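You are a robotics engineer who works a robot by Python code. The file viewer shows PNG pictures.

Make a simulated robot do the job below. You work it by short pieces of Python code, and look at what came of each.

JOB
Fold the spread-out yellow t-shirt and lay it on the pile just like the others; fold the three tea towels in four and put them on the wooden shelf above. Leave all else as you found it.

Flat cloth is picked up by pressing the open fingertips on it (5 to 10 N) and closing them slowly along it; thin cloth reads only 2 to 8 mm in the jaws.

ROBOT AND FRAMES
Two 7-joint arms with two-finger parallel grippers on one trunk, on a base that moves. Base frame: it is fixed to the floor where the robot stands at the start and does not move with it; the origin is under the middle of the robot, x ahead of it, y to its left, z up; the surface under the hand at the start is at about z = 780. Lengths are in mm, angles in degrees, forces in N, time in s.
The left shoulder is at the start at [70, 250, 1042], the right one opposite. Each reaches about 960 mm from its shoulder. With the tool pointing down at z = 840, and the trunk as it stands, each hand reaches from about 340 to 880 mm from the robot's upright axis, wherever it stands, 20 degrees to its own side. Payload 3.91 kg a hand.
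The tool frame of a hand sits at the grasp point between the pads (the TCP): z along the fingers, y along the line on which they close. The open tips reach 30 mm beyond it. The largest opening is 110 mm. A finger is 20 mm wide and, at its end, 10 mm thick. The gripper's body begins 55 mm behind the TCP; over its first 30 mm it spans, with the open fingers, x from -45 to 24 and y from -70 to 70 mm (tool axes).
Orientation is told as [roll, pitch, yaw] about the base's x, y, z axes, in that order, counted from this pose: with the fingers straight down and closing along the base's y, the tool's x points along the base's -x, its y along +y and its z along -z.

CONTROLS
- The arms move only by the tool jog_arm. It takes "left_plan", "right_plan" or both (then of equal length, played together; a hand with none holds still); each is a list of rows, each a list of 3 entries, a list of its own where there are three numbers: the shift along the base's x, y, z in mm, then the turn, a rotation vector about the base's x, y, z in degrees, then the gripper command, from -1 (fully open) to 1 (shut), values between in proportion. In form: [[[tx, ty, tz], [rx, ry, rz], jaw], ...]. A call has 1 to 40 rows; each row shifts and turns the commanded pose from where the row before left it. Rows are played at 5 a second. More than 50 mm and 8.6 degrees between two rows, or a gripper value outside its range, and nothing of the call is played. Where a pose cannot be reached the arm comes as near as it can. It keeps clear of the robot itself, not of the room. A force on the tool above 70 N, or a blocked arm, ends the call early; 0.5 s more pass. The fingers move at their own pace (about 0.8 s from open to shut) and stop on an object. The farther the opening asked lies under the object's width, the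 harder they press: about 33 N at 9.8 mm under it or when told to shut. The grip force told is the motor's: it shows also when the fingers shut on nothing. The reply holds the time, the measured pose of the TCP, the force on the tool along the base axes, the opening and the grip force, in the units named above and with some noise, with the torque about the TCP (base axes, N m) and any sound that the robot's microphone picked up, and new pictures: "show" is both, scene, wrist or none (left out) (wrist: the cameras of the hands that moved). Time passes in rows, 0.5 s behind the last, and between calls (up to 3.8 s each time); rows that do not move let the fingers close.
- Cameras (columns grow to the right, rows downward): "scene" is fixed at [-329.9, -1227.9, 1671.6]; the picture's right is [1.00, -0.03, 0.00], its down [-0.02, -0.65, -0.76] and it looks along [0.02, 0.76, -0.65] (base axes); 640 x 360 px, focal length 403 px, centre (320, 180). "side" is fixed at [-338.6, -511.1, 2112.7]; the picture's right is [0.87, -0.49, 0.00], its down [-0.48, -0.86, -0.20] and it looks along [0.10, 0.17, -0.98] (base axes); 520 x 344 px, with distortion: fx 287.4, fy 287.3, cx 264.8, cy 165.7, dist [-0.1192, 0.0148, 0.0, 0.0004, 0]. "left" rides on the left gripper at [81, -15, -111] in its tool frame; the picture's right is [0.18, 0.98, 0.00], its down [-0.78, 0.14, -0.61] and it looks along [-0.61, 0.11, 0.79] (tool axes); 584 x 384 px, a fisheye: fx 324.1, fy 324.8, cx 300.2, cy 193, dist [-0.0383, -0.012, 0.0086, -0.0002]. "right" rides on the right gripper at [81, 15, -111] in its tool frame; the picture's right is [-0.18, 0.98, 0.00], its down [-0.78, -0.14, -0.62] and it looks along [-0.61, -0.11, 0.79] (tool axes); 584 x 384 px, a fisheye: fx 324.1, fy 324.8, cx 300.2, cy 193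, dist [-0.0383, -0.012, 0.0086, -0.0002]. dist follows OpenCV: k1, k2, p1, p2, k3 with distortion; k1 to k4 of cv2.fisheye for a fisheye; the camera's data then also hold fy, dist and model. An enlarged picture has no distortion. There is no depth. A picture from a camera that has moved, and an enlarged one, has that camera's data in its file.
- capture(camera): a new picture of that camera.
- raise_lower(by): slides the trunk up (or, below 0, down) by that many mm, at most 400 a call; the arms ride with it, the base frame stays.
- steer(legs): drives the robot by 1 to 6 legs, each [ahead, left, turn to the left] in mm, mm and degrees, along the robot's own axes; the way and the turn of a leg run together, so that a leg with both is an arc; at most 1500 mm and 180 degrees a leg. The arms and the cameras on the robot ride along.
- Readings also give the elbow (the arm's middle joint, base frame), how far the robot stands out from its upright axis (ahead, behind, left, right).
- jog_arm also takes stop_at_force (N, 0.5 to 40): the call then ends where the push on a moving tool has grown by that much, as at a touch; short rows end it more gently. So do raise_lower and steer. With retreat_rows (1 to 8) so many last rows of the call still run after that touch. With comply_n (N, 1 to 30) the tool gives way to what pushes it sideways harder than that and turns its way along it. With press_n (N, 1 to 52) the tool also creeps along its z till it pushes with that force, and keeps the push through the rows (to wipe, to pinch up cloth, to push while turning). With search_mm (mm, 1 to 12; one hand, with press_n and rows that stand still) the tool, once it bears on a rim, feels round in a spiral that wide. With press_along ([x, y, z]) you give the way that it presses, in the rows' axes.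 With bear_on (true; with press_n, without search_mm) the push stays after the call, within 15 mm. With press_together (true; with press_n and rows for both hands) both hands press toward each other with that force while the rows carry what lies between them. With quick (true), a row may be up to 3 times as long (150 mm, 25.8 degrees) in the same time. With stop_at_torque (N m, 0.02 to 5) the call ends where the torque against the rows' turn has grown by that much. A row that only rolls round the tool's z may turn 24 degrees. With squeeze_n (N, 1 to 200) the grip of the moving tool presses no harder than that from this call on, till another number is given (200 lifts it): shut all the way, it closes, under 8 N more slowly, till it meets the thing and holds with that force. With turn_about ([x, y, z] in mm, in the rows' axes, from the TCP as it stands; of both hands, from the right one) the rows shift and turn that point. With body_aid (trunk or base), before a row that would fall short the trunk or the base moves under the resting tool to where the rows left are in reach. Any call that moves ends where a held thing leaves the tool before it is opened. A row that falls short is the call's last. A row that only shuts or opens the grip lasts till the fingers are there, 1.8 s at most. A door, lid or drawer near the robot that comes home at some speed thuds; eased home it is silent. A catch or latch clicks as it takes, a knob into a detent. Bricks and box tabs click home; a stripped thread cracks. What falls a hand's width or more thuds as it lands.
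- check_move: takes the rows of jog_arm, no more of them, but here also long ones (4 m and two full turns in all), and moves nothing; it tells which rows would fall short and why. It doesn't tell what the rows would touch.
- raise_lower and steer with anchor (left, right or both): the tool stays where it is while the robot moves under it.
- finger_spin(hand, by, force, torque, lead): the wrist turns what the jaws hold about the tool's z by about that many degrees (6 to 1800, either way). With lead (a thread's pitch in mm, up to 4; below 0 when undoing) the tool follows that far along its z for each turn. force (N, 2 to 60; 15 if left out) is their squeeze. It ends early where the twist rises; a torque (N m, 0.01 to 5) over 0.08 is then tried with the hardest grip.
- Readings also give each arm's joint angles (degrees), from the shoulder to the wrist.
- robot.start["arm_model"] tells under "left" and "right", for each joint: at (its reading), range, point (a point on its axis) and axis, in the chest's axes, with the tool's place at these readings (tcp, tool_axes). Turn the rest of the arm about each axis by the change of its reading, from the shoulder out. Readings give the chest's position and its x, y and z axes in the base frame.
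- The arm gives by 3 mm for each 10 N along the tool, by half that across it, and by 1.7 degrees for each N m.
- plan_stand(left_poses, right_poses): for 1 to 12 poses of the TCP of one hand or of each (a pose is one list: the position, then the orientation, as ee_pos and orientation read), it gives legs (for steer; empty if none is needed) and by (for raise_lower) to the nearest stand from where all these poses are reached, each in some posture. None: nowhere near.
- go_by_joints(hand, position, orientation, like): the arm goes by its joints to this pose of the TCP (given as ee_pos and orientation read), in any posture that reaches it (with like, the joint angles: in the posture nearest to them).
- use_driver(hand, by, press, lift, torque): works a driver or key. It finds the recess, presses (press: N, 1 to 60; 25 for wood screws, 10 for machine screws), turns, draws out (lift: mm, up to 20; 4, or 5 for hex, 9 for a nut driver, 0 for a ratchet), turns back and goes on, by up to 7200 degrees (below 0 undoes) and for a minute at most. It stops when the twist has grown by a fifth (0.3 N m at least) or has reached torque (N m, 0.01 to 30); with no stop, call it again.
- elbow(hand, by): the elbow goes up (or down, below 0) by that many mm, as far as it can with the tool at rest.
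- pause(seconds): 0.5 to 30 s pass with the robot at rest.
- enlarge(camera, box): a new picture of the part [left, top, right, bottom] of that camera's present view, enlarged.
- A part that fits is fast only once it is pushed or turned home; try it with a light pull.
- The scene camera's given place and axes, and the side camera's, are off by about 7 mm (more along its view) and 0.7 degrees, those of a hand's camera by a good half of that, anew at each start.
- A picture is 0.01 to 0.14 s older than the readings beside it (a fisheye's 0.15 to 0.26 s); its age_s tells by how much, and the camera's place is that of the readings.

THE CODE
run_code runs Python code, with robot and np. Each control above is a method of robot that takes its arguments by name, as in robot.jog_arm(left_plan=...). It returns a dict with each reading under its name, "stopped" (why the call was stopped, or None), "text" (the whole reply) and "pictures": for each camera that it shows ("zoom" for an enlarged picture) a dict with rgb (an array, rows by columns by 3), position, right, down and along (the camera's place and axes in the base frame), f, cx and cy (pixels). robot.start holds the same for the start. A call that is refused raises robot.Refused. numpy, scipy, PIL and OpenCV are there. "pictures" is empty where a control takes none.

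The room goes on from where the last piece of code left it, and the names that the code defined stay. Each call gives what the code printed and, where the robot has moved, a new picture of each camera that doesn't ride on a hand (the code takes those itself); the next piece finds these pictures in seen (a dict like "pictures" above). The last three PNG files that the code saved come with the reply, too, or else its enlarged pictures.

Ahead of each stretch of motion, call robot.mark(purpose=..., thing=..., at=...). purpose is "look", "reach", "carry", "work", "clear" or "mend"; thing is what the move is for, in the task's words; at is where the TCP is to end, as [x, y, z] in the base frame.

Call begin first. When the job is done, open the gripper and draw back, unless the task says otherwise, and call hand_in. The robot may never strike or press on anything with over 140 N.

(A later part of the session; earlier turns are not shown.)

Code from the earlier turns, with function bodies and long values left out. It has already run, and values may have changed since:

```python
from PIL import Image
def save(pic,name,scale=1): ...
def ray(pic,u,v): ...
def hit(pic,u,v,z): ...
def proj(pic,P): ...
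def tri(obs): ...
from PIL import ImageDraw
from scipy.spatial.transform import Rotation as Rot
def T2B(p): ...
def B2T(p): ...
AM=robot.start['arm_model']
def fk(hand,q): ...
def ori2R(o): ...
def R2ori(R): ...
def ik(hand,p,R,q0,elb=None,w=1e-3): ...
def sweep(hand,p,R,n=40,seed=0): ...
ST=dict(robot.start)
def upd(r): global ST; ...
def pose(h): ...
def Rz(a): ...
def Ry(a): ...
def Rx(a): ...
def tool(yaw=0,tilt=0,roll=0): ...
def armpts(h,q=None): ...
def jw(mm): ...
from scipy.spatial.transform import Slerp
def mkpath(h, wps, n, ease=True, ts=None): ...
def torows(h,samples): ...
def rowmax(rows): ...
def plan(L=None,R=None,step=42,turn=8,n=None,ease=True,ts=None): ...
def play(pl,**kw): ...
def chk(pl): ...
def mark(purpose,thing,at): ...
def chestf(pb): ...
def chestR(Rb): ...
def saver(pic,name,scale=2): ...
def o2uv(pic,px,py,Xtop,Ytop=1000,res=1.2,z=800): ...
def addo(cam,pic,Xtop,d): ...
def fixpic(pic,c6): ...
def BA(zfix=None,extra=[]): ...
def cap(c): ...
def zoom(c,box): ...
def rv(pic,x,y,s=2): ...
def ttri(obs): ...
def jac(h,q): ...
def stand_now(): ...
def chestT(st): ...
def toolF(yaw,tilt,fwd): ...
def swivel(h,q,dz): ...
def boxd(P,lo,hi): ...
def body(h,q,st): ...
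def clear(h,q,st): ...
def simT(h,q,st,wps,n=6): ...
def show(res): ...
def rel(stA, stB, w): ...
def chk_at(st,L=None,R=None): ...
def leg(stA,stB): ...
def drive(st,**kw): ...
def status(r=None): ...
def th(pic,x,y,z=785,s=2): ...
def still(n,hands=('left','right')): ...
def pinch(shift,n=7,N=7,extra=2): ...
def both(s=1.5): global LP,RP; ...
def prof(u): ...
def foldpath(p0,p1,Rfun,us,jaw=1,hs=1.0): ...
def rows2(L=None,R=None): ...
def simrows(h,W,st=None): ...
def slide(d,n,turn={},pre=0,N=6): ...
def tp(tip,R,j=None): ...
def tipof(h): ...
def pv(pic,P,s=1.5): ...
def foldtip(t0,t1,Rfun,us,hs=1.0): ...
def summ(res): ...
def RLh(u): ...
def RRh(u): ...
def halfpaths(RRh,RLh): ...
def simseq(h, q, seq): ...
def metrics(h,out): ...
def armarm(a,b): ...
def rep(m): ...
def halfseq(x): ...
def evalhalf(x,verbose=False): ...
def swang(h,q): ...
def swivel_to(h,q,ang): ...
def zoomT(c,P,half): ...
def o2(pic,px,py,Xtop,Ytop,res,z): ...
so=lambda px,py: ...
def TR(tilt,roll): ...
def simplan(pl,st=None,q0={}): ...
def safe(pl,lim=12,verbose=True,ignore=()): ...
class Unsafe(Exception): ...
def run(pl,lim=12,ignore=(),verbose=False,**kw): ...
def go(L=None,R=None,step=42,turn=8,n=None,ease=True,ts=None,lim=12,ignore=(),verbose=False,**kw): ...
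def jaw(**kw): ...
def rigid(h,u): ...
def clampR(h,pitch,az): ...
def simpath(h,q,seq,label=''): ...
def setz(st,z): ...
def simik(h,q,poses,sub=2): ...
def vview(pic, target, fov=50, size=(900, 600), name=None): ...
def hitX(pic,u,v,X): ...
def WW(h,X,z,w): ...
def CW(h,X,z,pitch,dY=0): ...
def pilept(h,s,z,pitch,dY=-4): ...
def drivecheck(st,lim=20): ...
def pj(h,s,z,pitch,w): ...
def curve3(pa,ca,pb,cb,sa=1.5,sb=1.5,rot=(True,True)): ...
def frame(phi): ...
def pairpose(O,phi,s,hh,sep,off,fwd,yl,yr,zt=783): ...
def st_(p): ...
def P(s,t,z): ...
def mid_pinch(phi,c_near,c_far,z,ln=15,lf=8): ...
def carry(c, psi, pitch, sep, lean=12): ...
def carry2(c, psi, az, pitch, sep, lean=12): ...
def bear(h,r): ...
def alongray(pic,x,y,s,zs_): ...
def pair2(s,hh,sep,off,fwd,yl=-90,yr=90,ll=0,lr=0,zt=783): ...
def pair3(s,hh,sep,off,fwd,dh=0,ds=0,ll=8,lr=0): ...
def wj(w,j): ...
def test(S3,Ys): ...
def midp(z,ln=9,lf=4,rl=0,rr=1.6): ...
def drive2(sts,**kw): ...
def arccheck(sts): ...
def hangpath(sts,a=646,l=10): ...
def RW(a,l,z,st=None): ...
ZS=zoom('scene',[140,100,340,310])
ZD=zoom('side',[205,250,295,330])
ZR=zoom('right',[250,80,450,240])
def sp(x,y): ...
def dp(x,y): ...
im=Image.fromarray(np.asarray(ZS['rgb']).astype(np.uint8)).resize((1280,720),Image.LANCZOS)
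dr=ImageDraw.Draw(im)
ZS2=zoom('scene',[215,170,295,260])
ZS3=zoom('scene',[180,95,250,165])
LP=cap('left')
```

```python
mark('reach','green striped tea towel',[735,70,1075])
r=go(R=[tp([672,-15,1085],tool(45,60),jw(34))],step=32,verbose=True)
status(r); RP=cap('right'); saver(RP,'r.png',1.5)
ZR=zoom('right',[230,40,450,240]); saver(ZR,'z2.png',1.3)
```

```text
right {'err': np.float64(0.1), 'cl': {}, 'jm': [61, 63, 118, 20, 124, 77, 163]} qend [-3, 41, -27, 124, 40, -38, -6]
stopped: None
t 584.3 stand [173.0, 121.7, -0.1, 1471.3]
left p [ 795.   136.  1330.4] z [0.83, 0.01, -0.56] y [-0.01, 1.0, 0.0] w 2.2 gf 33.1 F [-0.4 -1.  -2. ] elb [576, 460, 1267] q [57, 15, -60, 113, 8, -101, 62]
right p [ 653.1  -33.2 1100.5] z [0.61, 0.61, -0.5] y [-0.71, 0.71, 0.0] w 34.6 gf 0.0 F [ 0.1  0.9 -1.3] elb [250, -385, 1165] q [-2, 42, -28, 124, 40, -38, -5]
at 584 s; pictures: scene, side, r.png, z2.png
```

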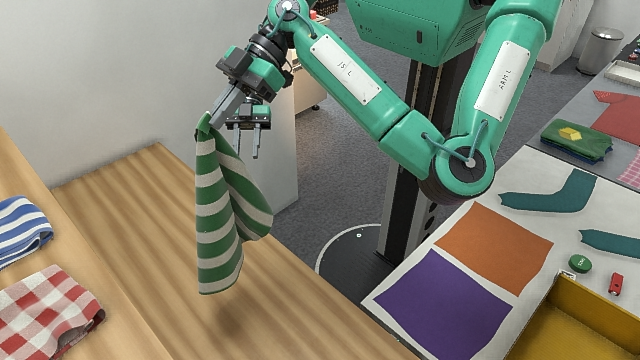

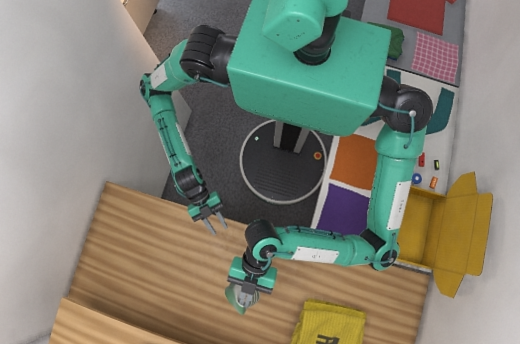

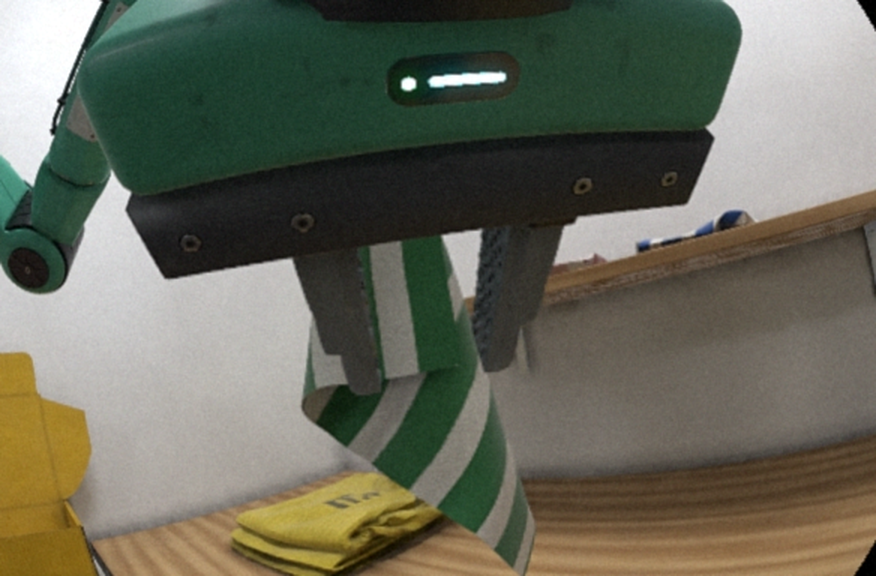

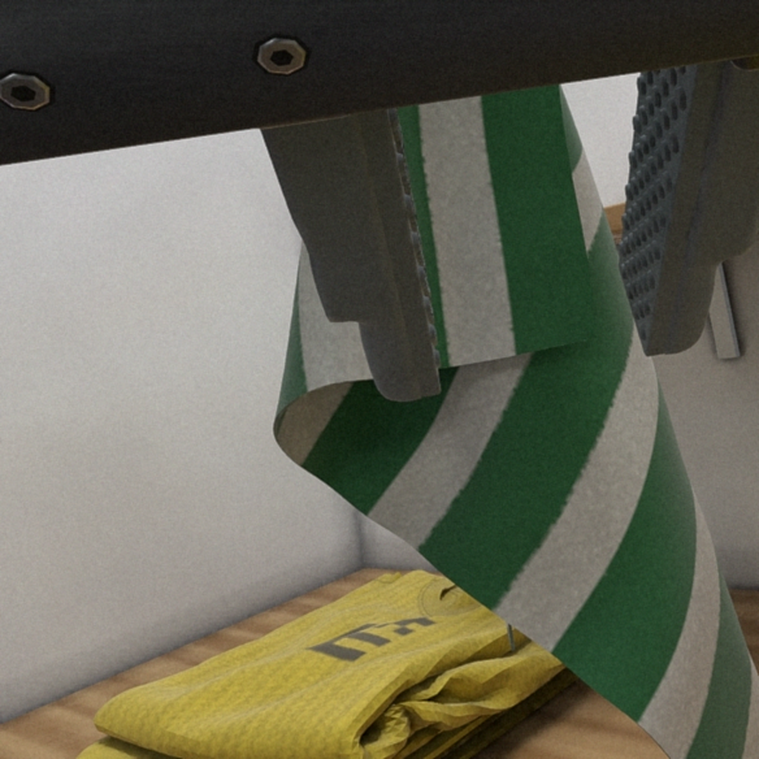

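```python
ZR=zoom('right',[230,40,450,240]); saver(ZR,'z2.png',1.3)
ZD=zoom('side',[212,265,278,325]); 
im=Image.fromarray(np.asarray(ZD['rgb']).astype(np.uint8)).resize((1040,694),Image.LANCZOS); dr=ImageDraw.Draw(im)
for col,rq in [('red',(597,340)),('blue',(515,355)),('magenta',(448,368)),('orange',(310,390))]:
    o,dd=ray(*rv(ZR,*rq,1.3)); ts=np.arange(260,380,15); Pp=o+ts[:,None]*dd; uv=proj(ZD,Pp)*2
    dr.line([tuple(u) for u in uv],fill=col)
    for u,pp in list(zip(uv,Pp)): dr.ellipse([u[0]-2,u[1]-2,u[0]+2,u[1]+2],fill=col); dr.text((u[0]+3,u[1]),str(np.round(B2T(pp)).astype(int).tolist()),fill=col)
im.save('d.png')
```

```text
at 584 s; pictures: z2.png, d.png
```

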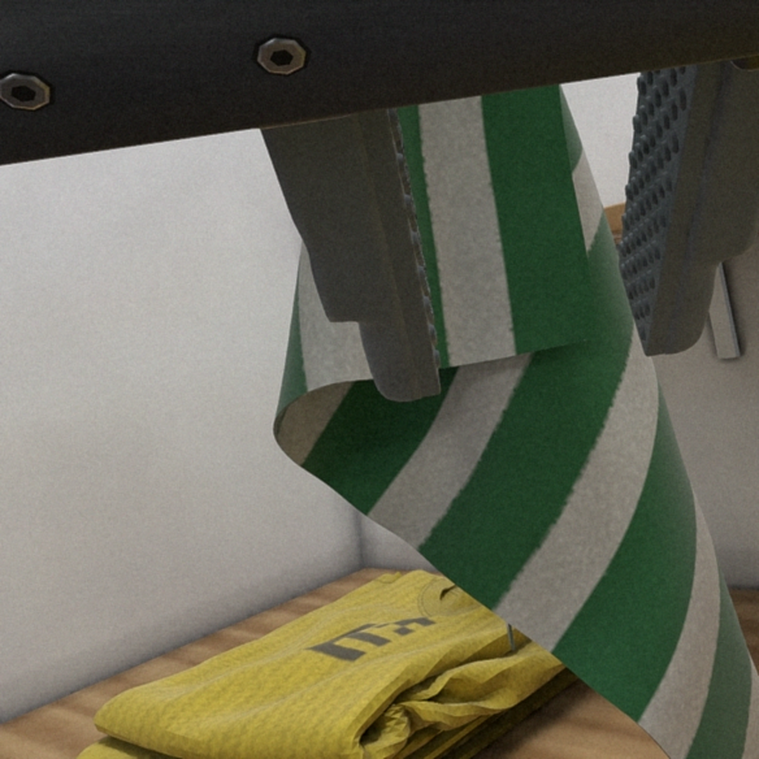

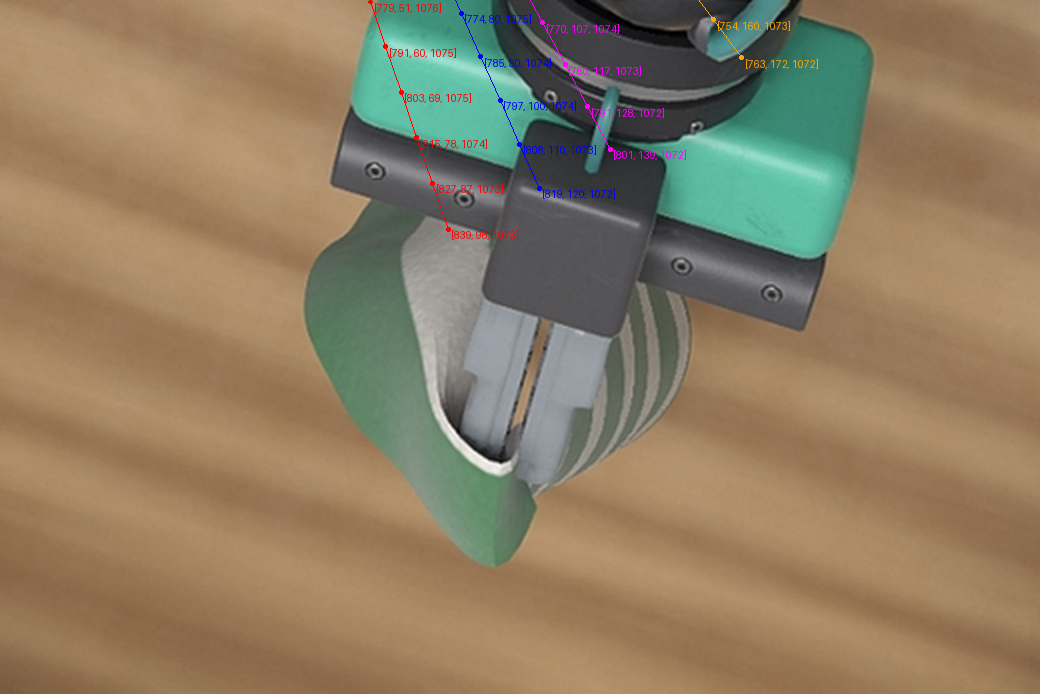

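```python
for tipn,yaw in [((850,76,1313),-80),((840,90,1313),-80),((850,76,1300),-75)]:
    Lw=[tp(tipn,Rz(yaw)@tool(0,56))]
    pl=plan(L=Lw,turn=5); print(tipn,yaw,len(pl['left_plan']),safe(pl,12,True))
```

```text
left {'err': np.float64(0.3), 'cl': {}, 'jm': [106, 38, 87, 30, 74, 15, 110]} qend [64, 24, -55, 87, 90, -61, -31]
(850, 76, 1313) -80 19 True
left {'err': np.float64(0.3), 'cl': {}, 'jm': [107, 38, 87, 30, 73, 15, 110]} qend [63, 26, -55, 90, 91, -61, -30]
(840, 90, 1313) -80 19 True
left {'err': np.float64(0.3), 'cl': {}, 'jm': [107, 38, 87, 30, 79, 15, 110]} qend [63, 25, -57, 90, 85, -57, -24]
(850, 76, 1300) -75 18 True
at 584 s; pictures: scene, side
```

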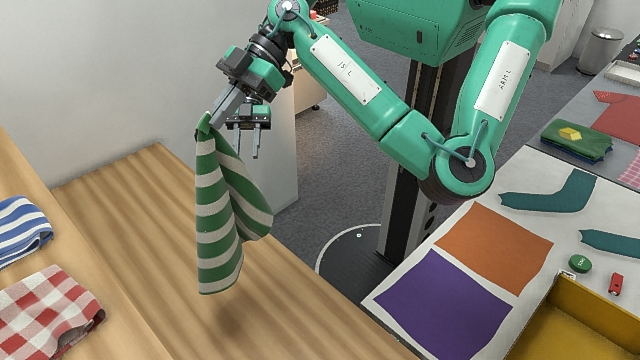

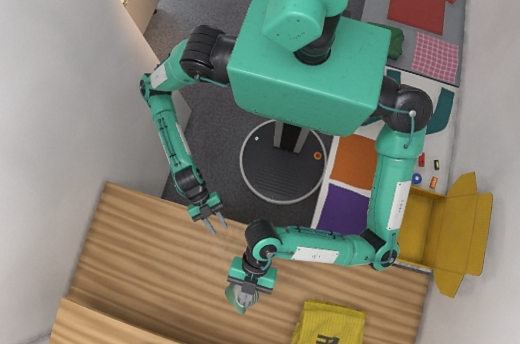

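```python
Lw=[tp((848,80,1313),Rz(-80)@tool(0,56))]
mark('work','green striped tea towel',Lw[-1][0])
r=go(L=Lw,turn=6); status(r)
```

```text
stopped: None
t 588.4 stand [173.0, 121.7, -0.1, 1471.3]
left p [ 843.6  104.7 1330.2] z [0.14, -0.82, -0.56] y [0.98, 0.17, -0.0] w 2.3 gf 32.6 F [ 2.2  1.1 -1.1] elb [580, 522, 1315] q [63, 24, -54, 88, 90, -61, -31]
right p [ 653.1  -33.  1100.3] z [0.61, 0.61, -0.5] y [-0.71, 0.71, 0.0] w 34.6 gf 0.1 F [ 0.1  1.1 -1.2] elb [249, -385, 1165] q [-2, 42, -28, 124, 40, -38, -5]
at 589 s; pictures: scene, side
```

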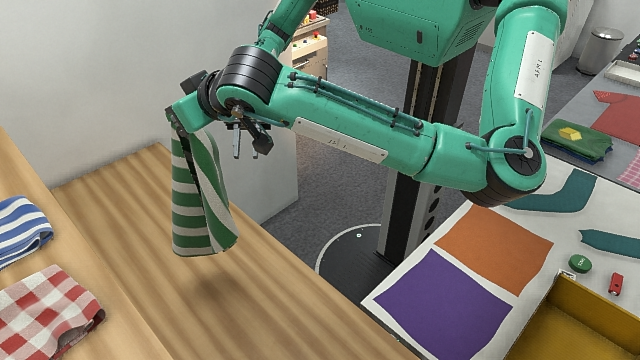

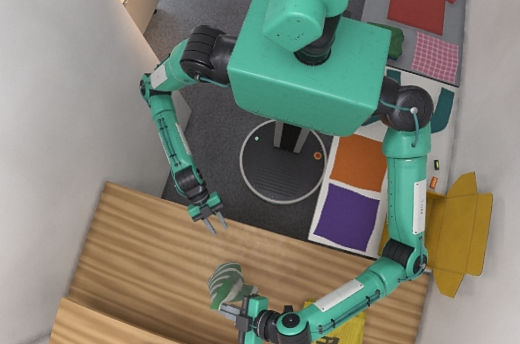

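```python
ZR=zoom('right',[230,40,450,240]); saver(ZR,'z2.png',1.3)
ZD=zoom('side',[190,255,270,330]); save(ZD,'d.png',2)
ZS=zoom('scene',[130,90,330,300]); save(ZS,'s.png',1.4)
```

```text
at 590 s; pictures: z2.png, d.png, s.png
```

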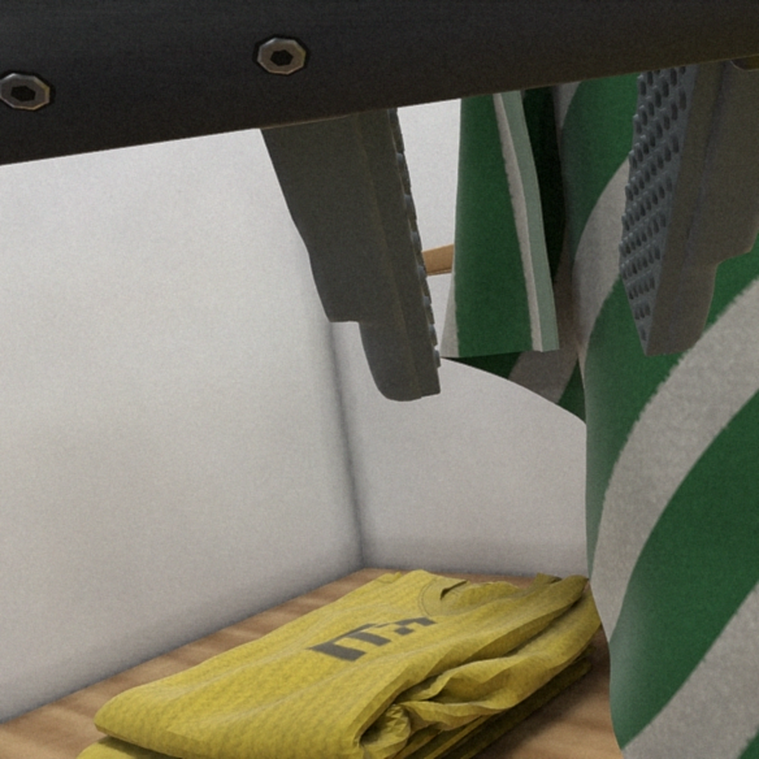

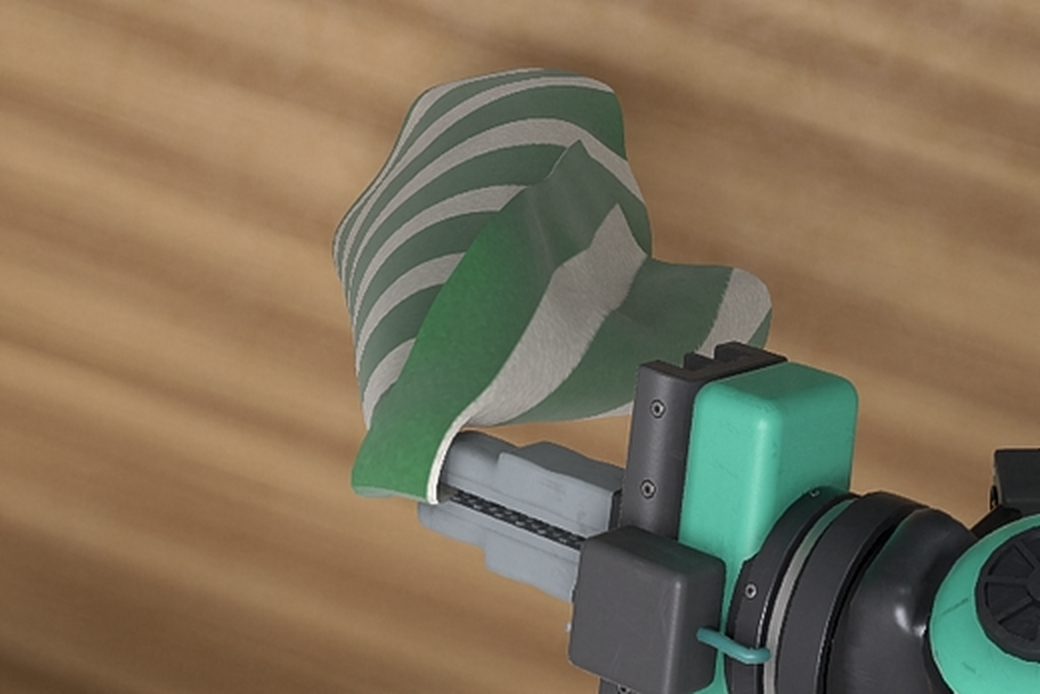

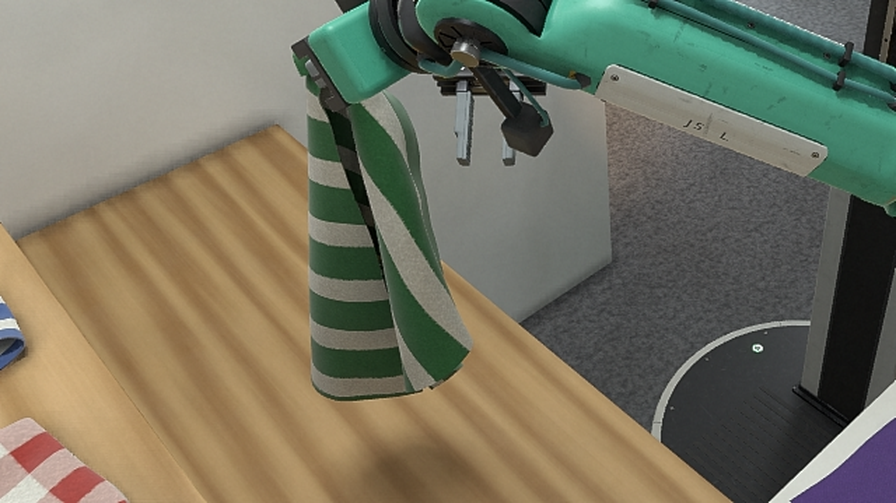

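```python
ZR=zoom('right',[230,40,450,240]); saver(ZR,'z2.png',1.3)
ZD=zoom('side',[190,255,270,330]); save(ZD,'d.png',2)
for nm,a,b in [('B',(556,349),(580,141)),('w1',(541,350),(620,204)),('w2',(533,351),(645,258)),('g2',(457,355),(735,270))]:
    print(nm,ttri([rv(ZR,*a,1.3),(ZD,b[0]/2,b[1]/2)]))
print(tipof('right'),tipof('left'))
```

```text
B (array([ 792.3,   76.2, 1074.2]), array([1.8, 1.8]))
w1 (array([ 811.2,   98.8, 1073.5]), array([1.6, 1.6]))
w2 (array([ 827.6,  115.3, 1072.8]), array([2.6, 2.6]))
g2 (array([ 821.6,  150.9, 1075.3]), array([1.9, 1.9]))
[ 671.4  -14.7 1085.3] [ 847.8   80.1 1313.5]
at 590 s; pictures: z2.png, d.png
```

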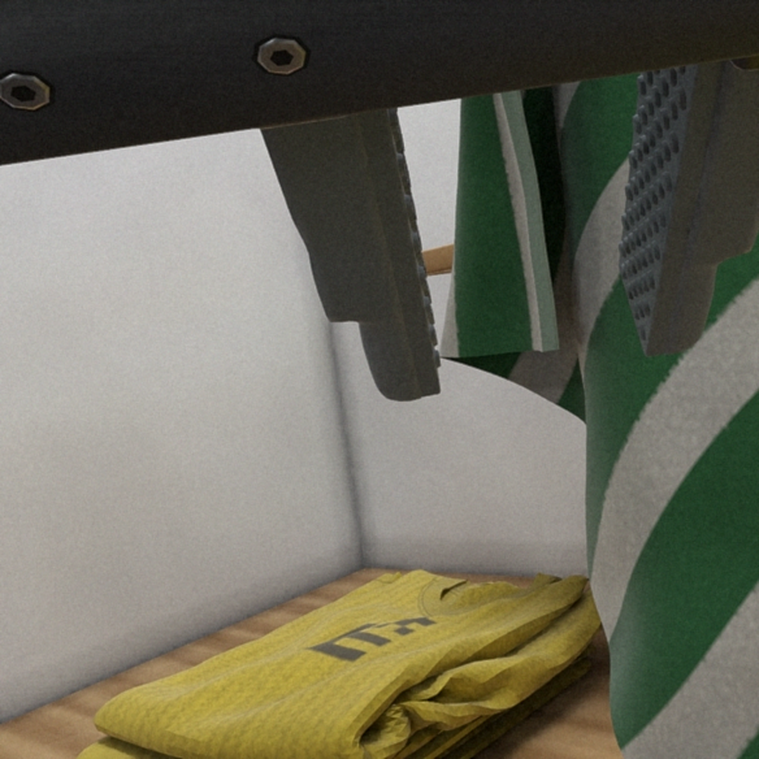

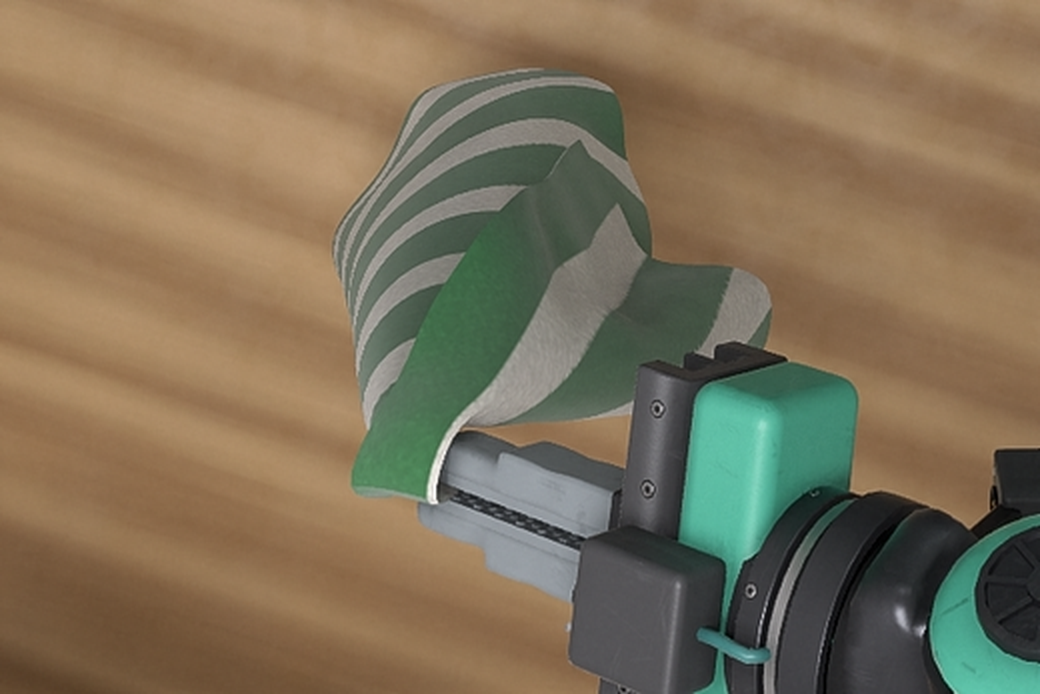

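```python
Bc=np.array([792.3,76.2,1074.2]); RRg=tool(49,70)
tipB=Bc+26*RRg[:,2]-4*RRg[:,0]
mark('reach','green striped tea towel',tipB-30*RRg[:,2])
r=go(R=[tp(tipB-55*RRg[:,2],RRg,jw(28))],step=30,verbose=True)
status(r)
ZR=zoom('right',[220,60,420,240]); saver(ZR,'z2.png',1.3)
ZD=zoom('side',[195,240,265,310]); save(ZD,'d.png',2)
```

```text
right {'err': np.float64(0.2), 'cl': {}, 'jm': [65, 56, 108, 22, 112, 78, 154]} qend [15, 33, -39, 105, 52, -27, -18]
stopped: None
t 591.9 stand [173.0, 121.7, -0.1, 1471.1]
left p [ 842.3  104.2 1330.4] z [0.14, -0.82, -0.56] y [0.98, 0.17, -0.0] w 2.3 gf 33.0 F [ 2.3  1.1 -1. ] elb [580, 523, 1315] q [63, 24, -54, 88, 90, -61, -30]
right p [ 756.7   35.8 1097.6] z [0.62, 0.71, -0.34] y [-0.76, 0.65, -0.0] w 28.6 gf 0.1 F [ 0.3  0.9 -0.8] elb [347, -331, 1143] q [15, 32, -38, 105, 53, -27, -19]
at 592 s; pictures: scene, side, z2.png, d.png
```

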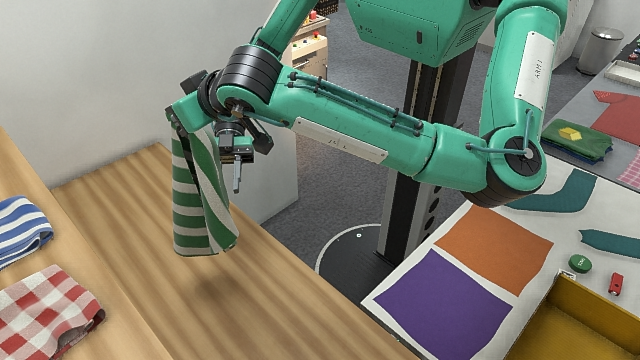

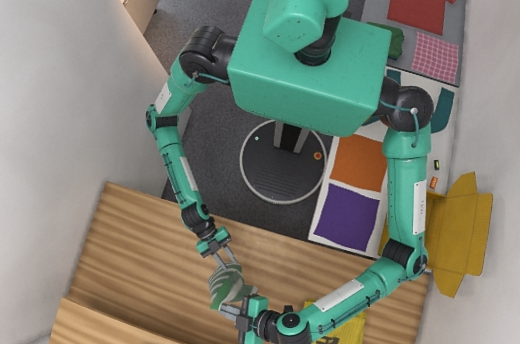

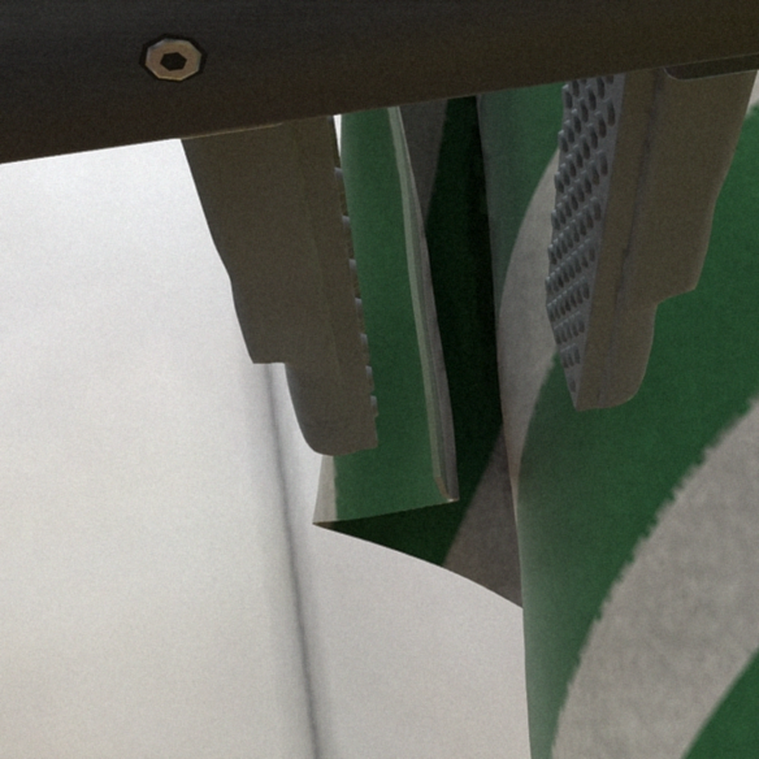

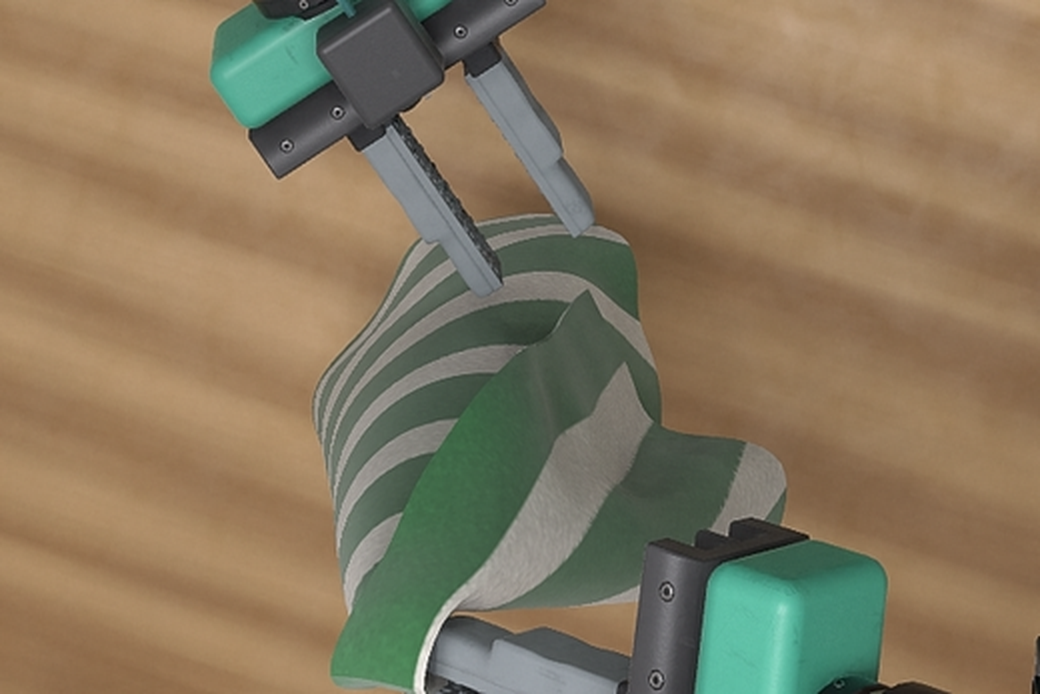

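```python
p,Rr=pose('right'); tip=tipof('right')
def loc(x): return np.round(Rr.T@(np.array(x)-tip),1)
for nm,a,b in [('B',(449,499),(588,291)),('B2',(458,499),(588,291)),('B3',(438,492),(588,291)),('fR',(577,408),(497,287)),('fL',(378,446),(577,236))]:
    q,er=ttri([rv(ZR,*a,1.3),(ZD,b[0]/2,b[1]/2)]); print(nm,q,er,loc(q))
Z3=zoom('right',[280,90,330,150]); saver(Z3,'z3.png',1.3)
```

```text
B [ 790.4   76.9 1071.1] [1.1 1.1] [ 6.9  1.5 29. ]
B2 [ 791.    76.4 1070.8] [0.4 0.4] [ 7.2  0.7 29.1]
B3 [ 789.6   77.5 1072.6] [1.7 1.7] [ 5.5  2.4 28.4]
fR [ 795.    46.9 1080.7] [3.8 3.8] [  4.7 -21.6   7.2]
fL [ 770.7   68.3 1079.4] [2. 2.] [ 5.6 10.7  7.9]
at 592 s; pictures: z3.png
```

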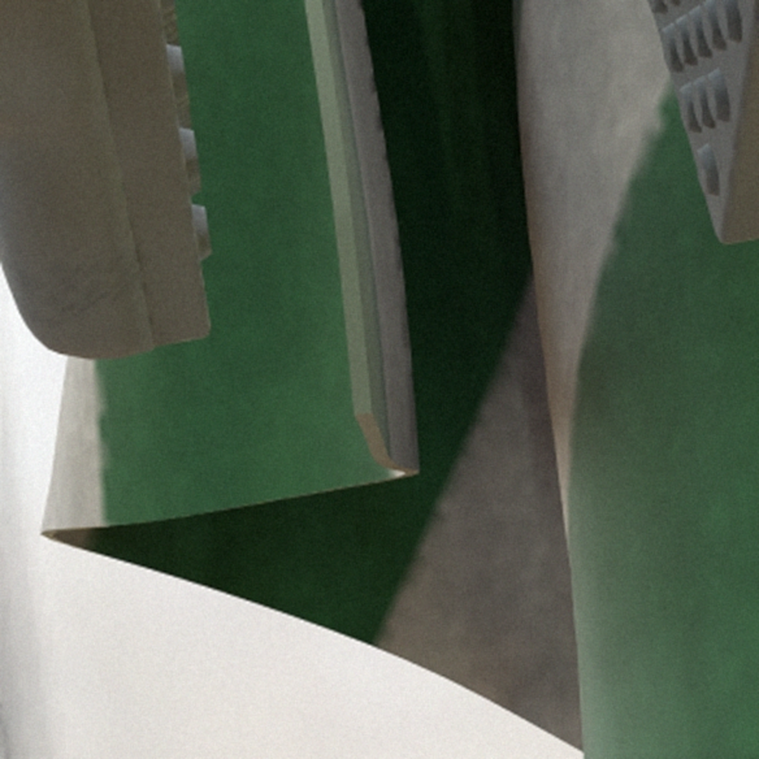

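```python
tipB=tip+50*Rr[:,2]+2.5*Rr[:,1]+1*Rr[:,0]
r=go(R=[tp(tipB,RRg,jw(26))],step=22)
ZR=zoom('right',[220,60,420,240]); saver(ZR,'z2.png',1.3)
ZD=zoom('side',[200,245,260,305]); save(ZD,'d.png',2)
print(tipof('right'))
```

```text
[ 803.3   95.2 1070.6]
at 595 s; pictures: scene, side, z2.png, d.png
```

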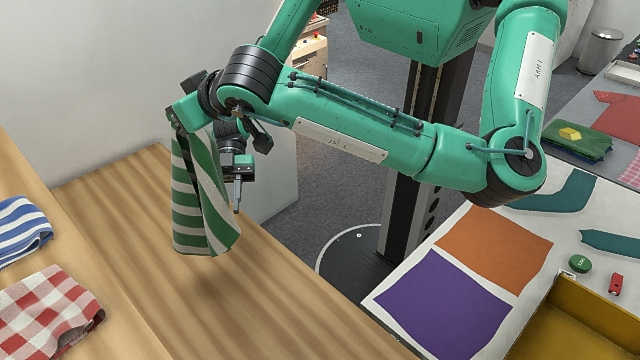

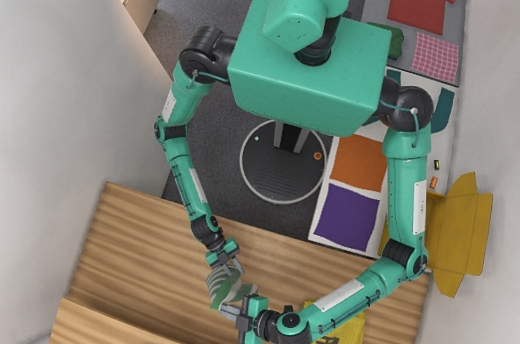

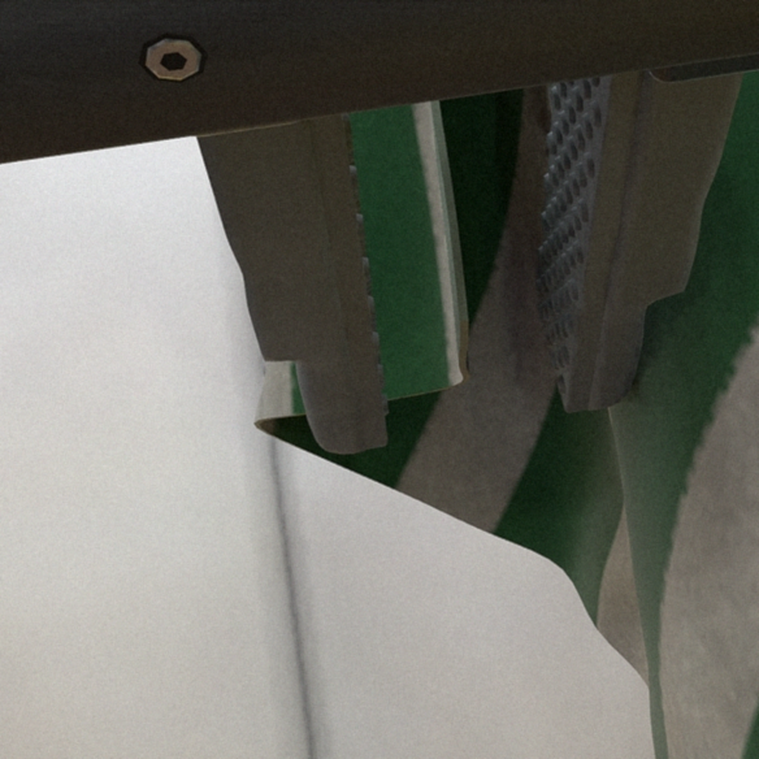

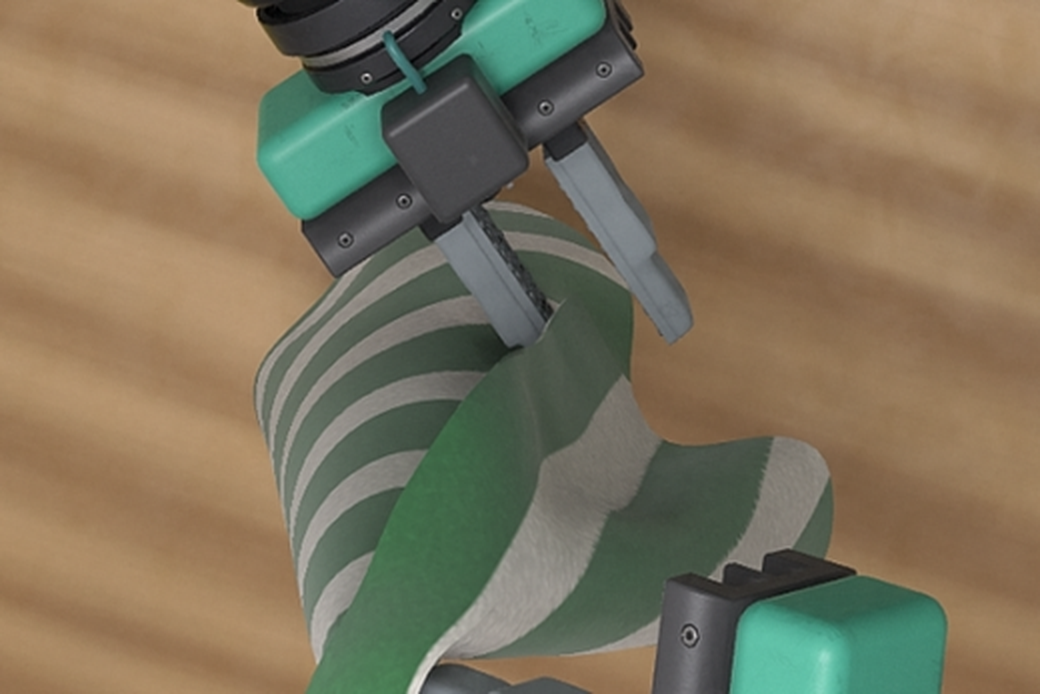

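```python
p,Rr=pose('right'); tip=tipof('right')
Z3=zoom('right',[280,110,340,180]); saver(Z3,'z3.png',1.3)
def atdepth(pic,x,y,s,dz):
    o,dd=ray(*rv(pic,x,y,s)); o=loc(B2T(o)); dd=Rr.T@B2T(dd); t=(dz-o[2])/dd[2]; return np.round(o+t*dd,1)
print(atdepth(ZR,462,350,1.3,-25),atdepth(ZR,464,380,1.3,0),atdepth(ZR,387,445,1.3,0),atdepth(ZR,566,411,1.3,0))
print(loc(ttri([rv(ZR,462,350,1.3),(ZD,565/2,300/2)])[0]))
```

```text
[ 11.9   0.1 -25. ] [ 2.3 -1.7  0. ] [10.6 10.9  0. ] [  9.9 -15.2   0. ]
[  8.5  -7.3 -21.8]
at 597 s; pictures: z3.png
```

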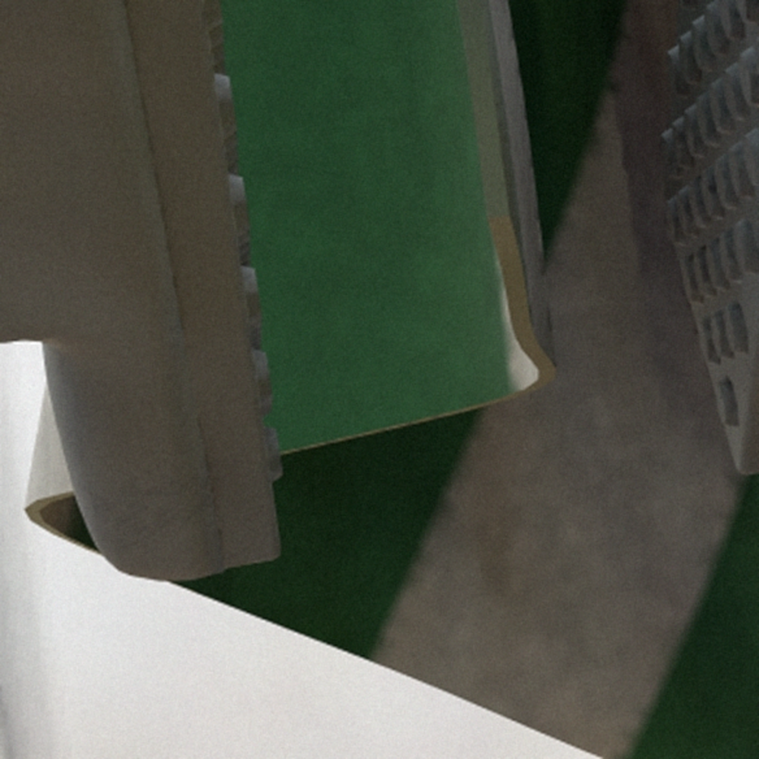

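```python
a=atdepth(Z3,502,217,1.3,-25); b=atdepth(Z3,524,335,1.3,-2); print(a,b)
dx=float(np.clip(a[0]-3,0,6)); print(dx)
rows=[[T2B(dx*Rr[:,0]/2).tolist(),[0,0,0],jw(17)],[T2B(dx*Rr[:,0]/2).tolist(),[0,0,0],jw(8)],[[0,0,0],[0,0,0],1.0]]
r=play({'right_plan':rows}); print(ST['right_grip_width'],ST['right_grasp_force'],ST['left_grip_width'])
ZR=zoom('right',[220,60,420,240]); saver(ZR,'z2.png',1.3)
ZD=zoom('side',[200,245,260,305]); save(ZD,'d.png',2)
```

```text
[  6.7  -2.3 -25. ] [ 0.3 -4.7 -2. ]
3.7
1.9 33.3 2.3
at 599 s; pictures: scene, side, z2.png, d.png
```

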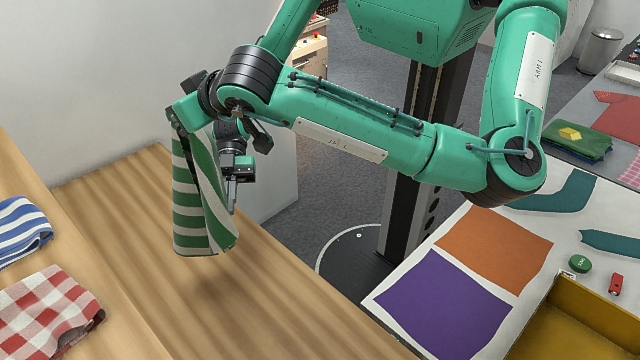

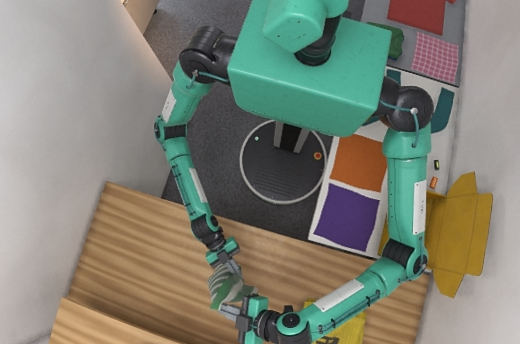

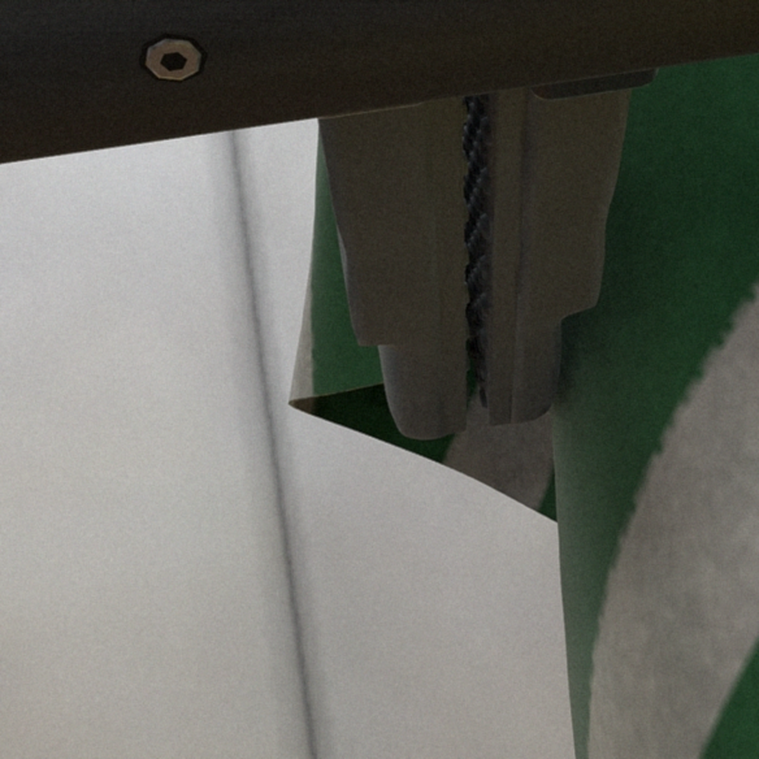

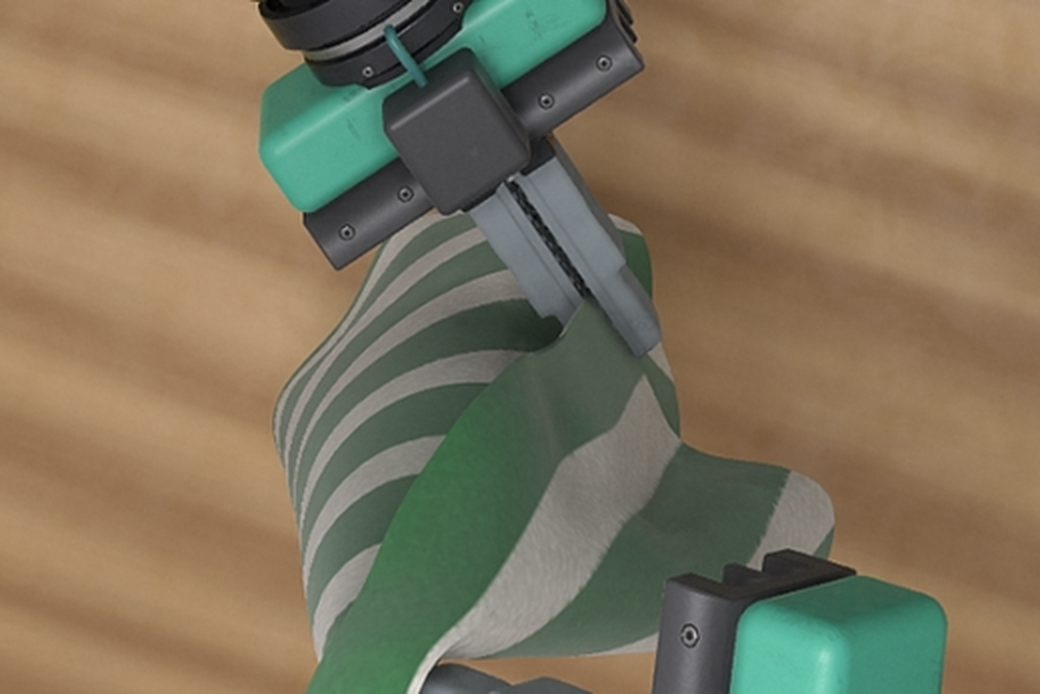

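```python
def seq(h,wlist,q0=None,st=None):
    # simulate consecutive tool poses for one arm (straight interpolation), return metrics
    st=st or stand_now(); A,c=chestT(st); q=np.array(ST[h+'_joint angles'] if q0 is None else q0,float); out=[]
    t,a,_=fk(h,q); p0=A@t+c; Ra=A@a
    for w in wlist:
        n=int(max(np.linalg.norm(w[0]-p0)/35,np.degrees(np.linalg.norm(Rot.from_matrix(w[1]@Ra.T).as_rotvec()))/7,1))+1
        sl=Slerp([0,1],Rot.from_matrix(np.array([Ra,w[1]])))
        for k in np.arange(1,n+1)/n:
            x=simik(h,q,[(A.T@(p0+(w[0]-p0)*k-c),A.T@sl(k).as_matrix())],sub=2)[0]; q=x[0]; out.append((q,st,x[2],True))
        p0,Ra=w[0],w[1]
    return metrics(h,out)
for Oo,ph in [((760,20),-15),((745,30),-10),((760,50),-10),((780,40),-15)]:
    O=np.array(Oo,float); phi=ph; d,e=frame(phi)
    sp_=[(tp((825,110,1290),Rz(-8)@toolF(-82,40,15)),tp((770,10,1085),Rz(-5)@toolF(62,45,30))),
         (tp((795,135,1255),Rz(-12)@toolF(-86,24,35)),tp((730,-60,1145),Rz(-10)@toolF(78,20,48))),
         pair3(-28,440,250,0,55)]
    fo=[pair3(-28,405,250,0,53),pair3(40,360,250,0,50),pair3(130,290,250,0,47),pair3(235,195,250,0,45),pair3(140,175,250,0,45),pair3(62,105,250,0,45),pair3(25,13,250,0,45)]
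    print(Oo,ph)
    Ms=[]
    for i,h in enumerate(('left','right')):
        m=seq(h,[w[i] for w in sp_+fo]); Ms.append(m); print('  ',h,rep(m),np.round(m['q']).astype(int).tolist())
```

```text
(760, 20) -15
   left {'err': np.float64(0.3), 'cl': {'table': 26}, 'jm': [100, 21, 63, 21, 76, 45, 114]} [34, 13, -78, 57, -4, -25, -20]
   right {'err': np.float64(0.2), 'cl': {'table': 27}, 'jm': [76, 45, 100, 6, 119, 12, 136]} [10, 22, -47, 76, -24, -48, -11]
(745, 30) -10
   left {'err': np.float64(0.3), 'cl': {'table': 26}, 'jm': [98, 29, 64, 16, 76, 37, 133]} [32, 16, -80, 63, -11, -32, -10]
   right {'err': np.float64(0.3), 'cl': {'table': 27}, 'jm': [76, 46, 100, 5, 119, 16, 133]} [10, 23, -47, 77, -23, -45, -15]
(760, 50) -10
   left {'err': np.float64(0.2), 'cl': {'table': 26}, 'jm': [98, 29, 64, 17, 76, 40, 128]} [32, 17, -77, 62, -9, -29, -13]
   right {'err': np.float64(0.3), 'cl': {'table': 27}, 'jm': [77, 43, 99, 8, 119, 15, 134]} [12, 20, -48, 74, -23, -46, -15]
(780, 40) -15
   left {'err': np.float64(0.2), 'cl': {'shelf': 37, 'table': 26}, 'jm': [101, 19, 63, 21, 76, 48, 99]} [35, 13, -76, 54, 0, -22, -25]
   right {'err': np.float64(0.3), 'cl': {'table': 27}, 'jm': [77, 42, 99, 10, 119, 12, 137]} [14, 19, -48, 72, -24, -49, -11]
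at 599 s; pictures: none, as the robot has not moved
```

```python
for Oo,ph,pt,lr_ in [((775,90),-12,53,0),((775,110),-15,53,0),((770,110),-10,50,10),((770,130),-15,50,10),((780,100),-15,50,15)]:
    O=np.array(Oo,float); phi=ph; d,e=frame(phi)
    a3=pair3(0,430,250,0,pt,lr=lr_)
    sp_=[(tp((840,135,1290),Rz(-8)@toolF(-82,40,15)),tp((785,35,1085),Rz(-5)@toolF(62,45,30))),
         (tp((825,185,1255),Rz(-12)@toolF(-86,24,35)),tp((755,-5,1140),Rz(-10)@toolF(78,24,46))),a3]
    fo=[pair3(-25,395,250,0,pt,lr=lr_),pair3(40,355,250,0,50,lr=lr_/2),pair3(130,290,250,0,47),pair3(232,195,250,0,45),pair3(140,175,250,0,45),pair3(62,105,250,0,45),pair3(25,13,250,0,45)]
    print(Oo,ph,pt,lr_)
    for i,h in enumerate(('left','right')):
        m=seq(h,[w[i] for w in sp_+fo]); print('  ',h,rep(m),np.round(m['q']).astype(int).tolist())
print(AM['right']['range'])
```

```text
(775, 90) -12 53 0
   left {'err': np.float64(0.3), 'cl': {'shelf': 47, 'table': 26}, 'jm': [97, 31, 67, 22, 75, 48, 114]} [31, 19, -71, 60, -2, -23, -26]
   right {'err': np.float64(0.3), 'cl': {'table': 27}, 'jm': [81, 39, 94, 16, 119, 13, 138]} [16, 16, -53, 70, -24, -50, -10]
(775, 110) -15 53 0
   left {'err': np.float64(0.3), 'cl': {'shelf': 43, 'table': 26}, 'jm': [97, 31, 67, 23, 75, 48, 104]} [31, 21, -71, 59, 6, -19, -35]
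   right {'err': np.float64(0.3), 'cl': {'table': 27}, 'jm': [81, 37, 92, 18, 119, 9, 142]} [17, 14, -55, 69, -26, -54, -6]
(770, 110) -10 50 10
   left {'err': np.float64(0.3), 'cl': {'table': 26}, 'jm': [95, 35, 67, 20, 75, 48, 120]} [29, 22, -71, 63, -4, -24, -23]
   right {'err': np.float64(0.3), 'cl': {'table': 27}, 'jm': [81, 38, 92, 14, 119, 23, 138]} [17, 15, -55, 70, -24, -50, -10]
(770, 130) -15 50 10
   left {'err': np.float64(0.3), 'cl': {'shelf': 48, 'table': 26}, 'jm': [96, 35, 67, 22, 75, 48, 104]} [30, 23, -70, 61, 7, -18, -37]
   right {'err': np.float64(0.3), 'cl': {'table': 27}, 'jm': [81, 35, 90, 15, 119, 16, 143]} [17, 12, -57, 69, -26, -56, -5]
(780, 100) -15 50 15
   left {'err': np.float64(0.3), 'cl': {'shelf': 39, 'table': 26}, 'jm': [98, 29, 67, 25, 75, 48, 101]} [32, 19, -71, 58, 6, -19, -35]
   right {'err': np.float64(0.3), 'cl': {'table': 27}, 'jm': [81, 38, 93, 13, 119, 25, 141]} [17, 15, -54, 69, -25, -53, -7]
[[-66.0, 170.0], [-23.0, 147.0], [-147.0, 147.0], [2.0, 144.0], [-164.0, 164.0], [-115.0, 115.0], [-172.0, 172.0]]
at 599 s; pictures: none, as the robot has not moved
```

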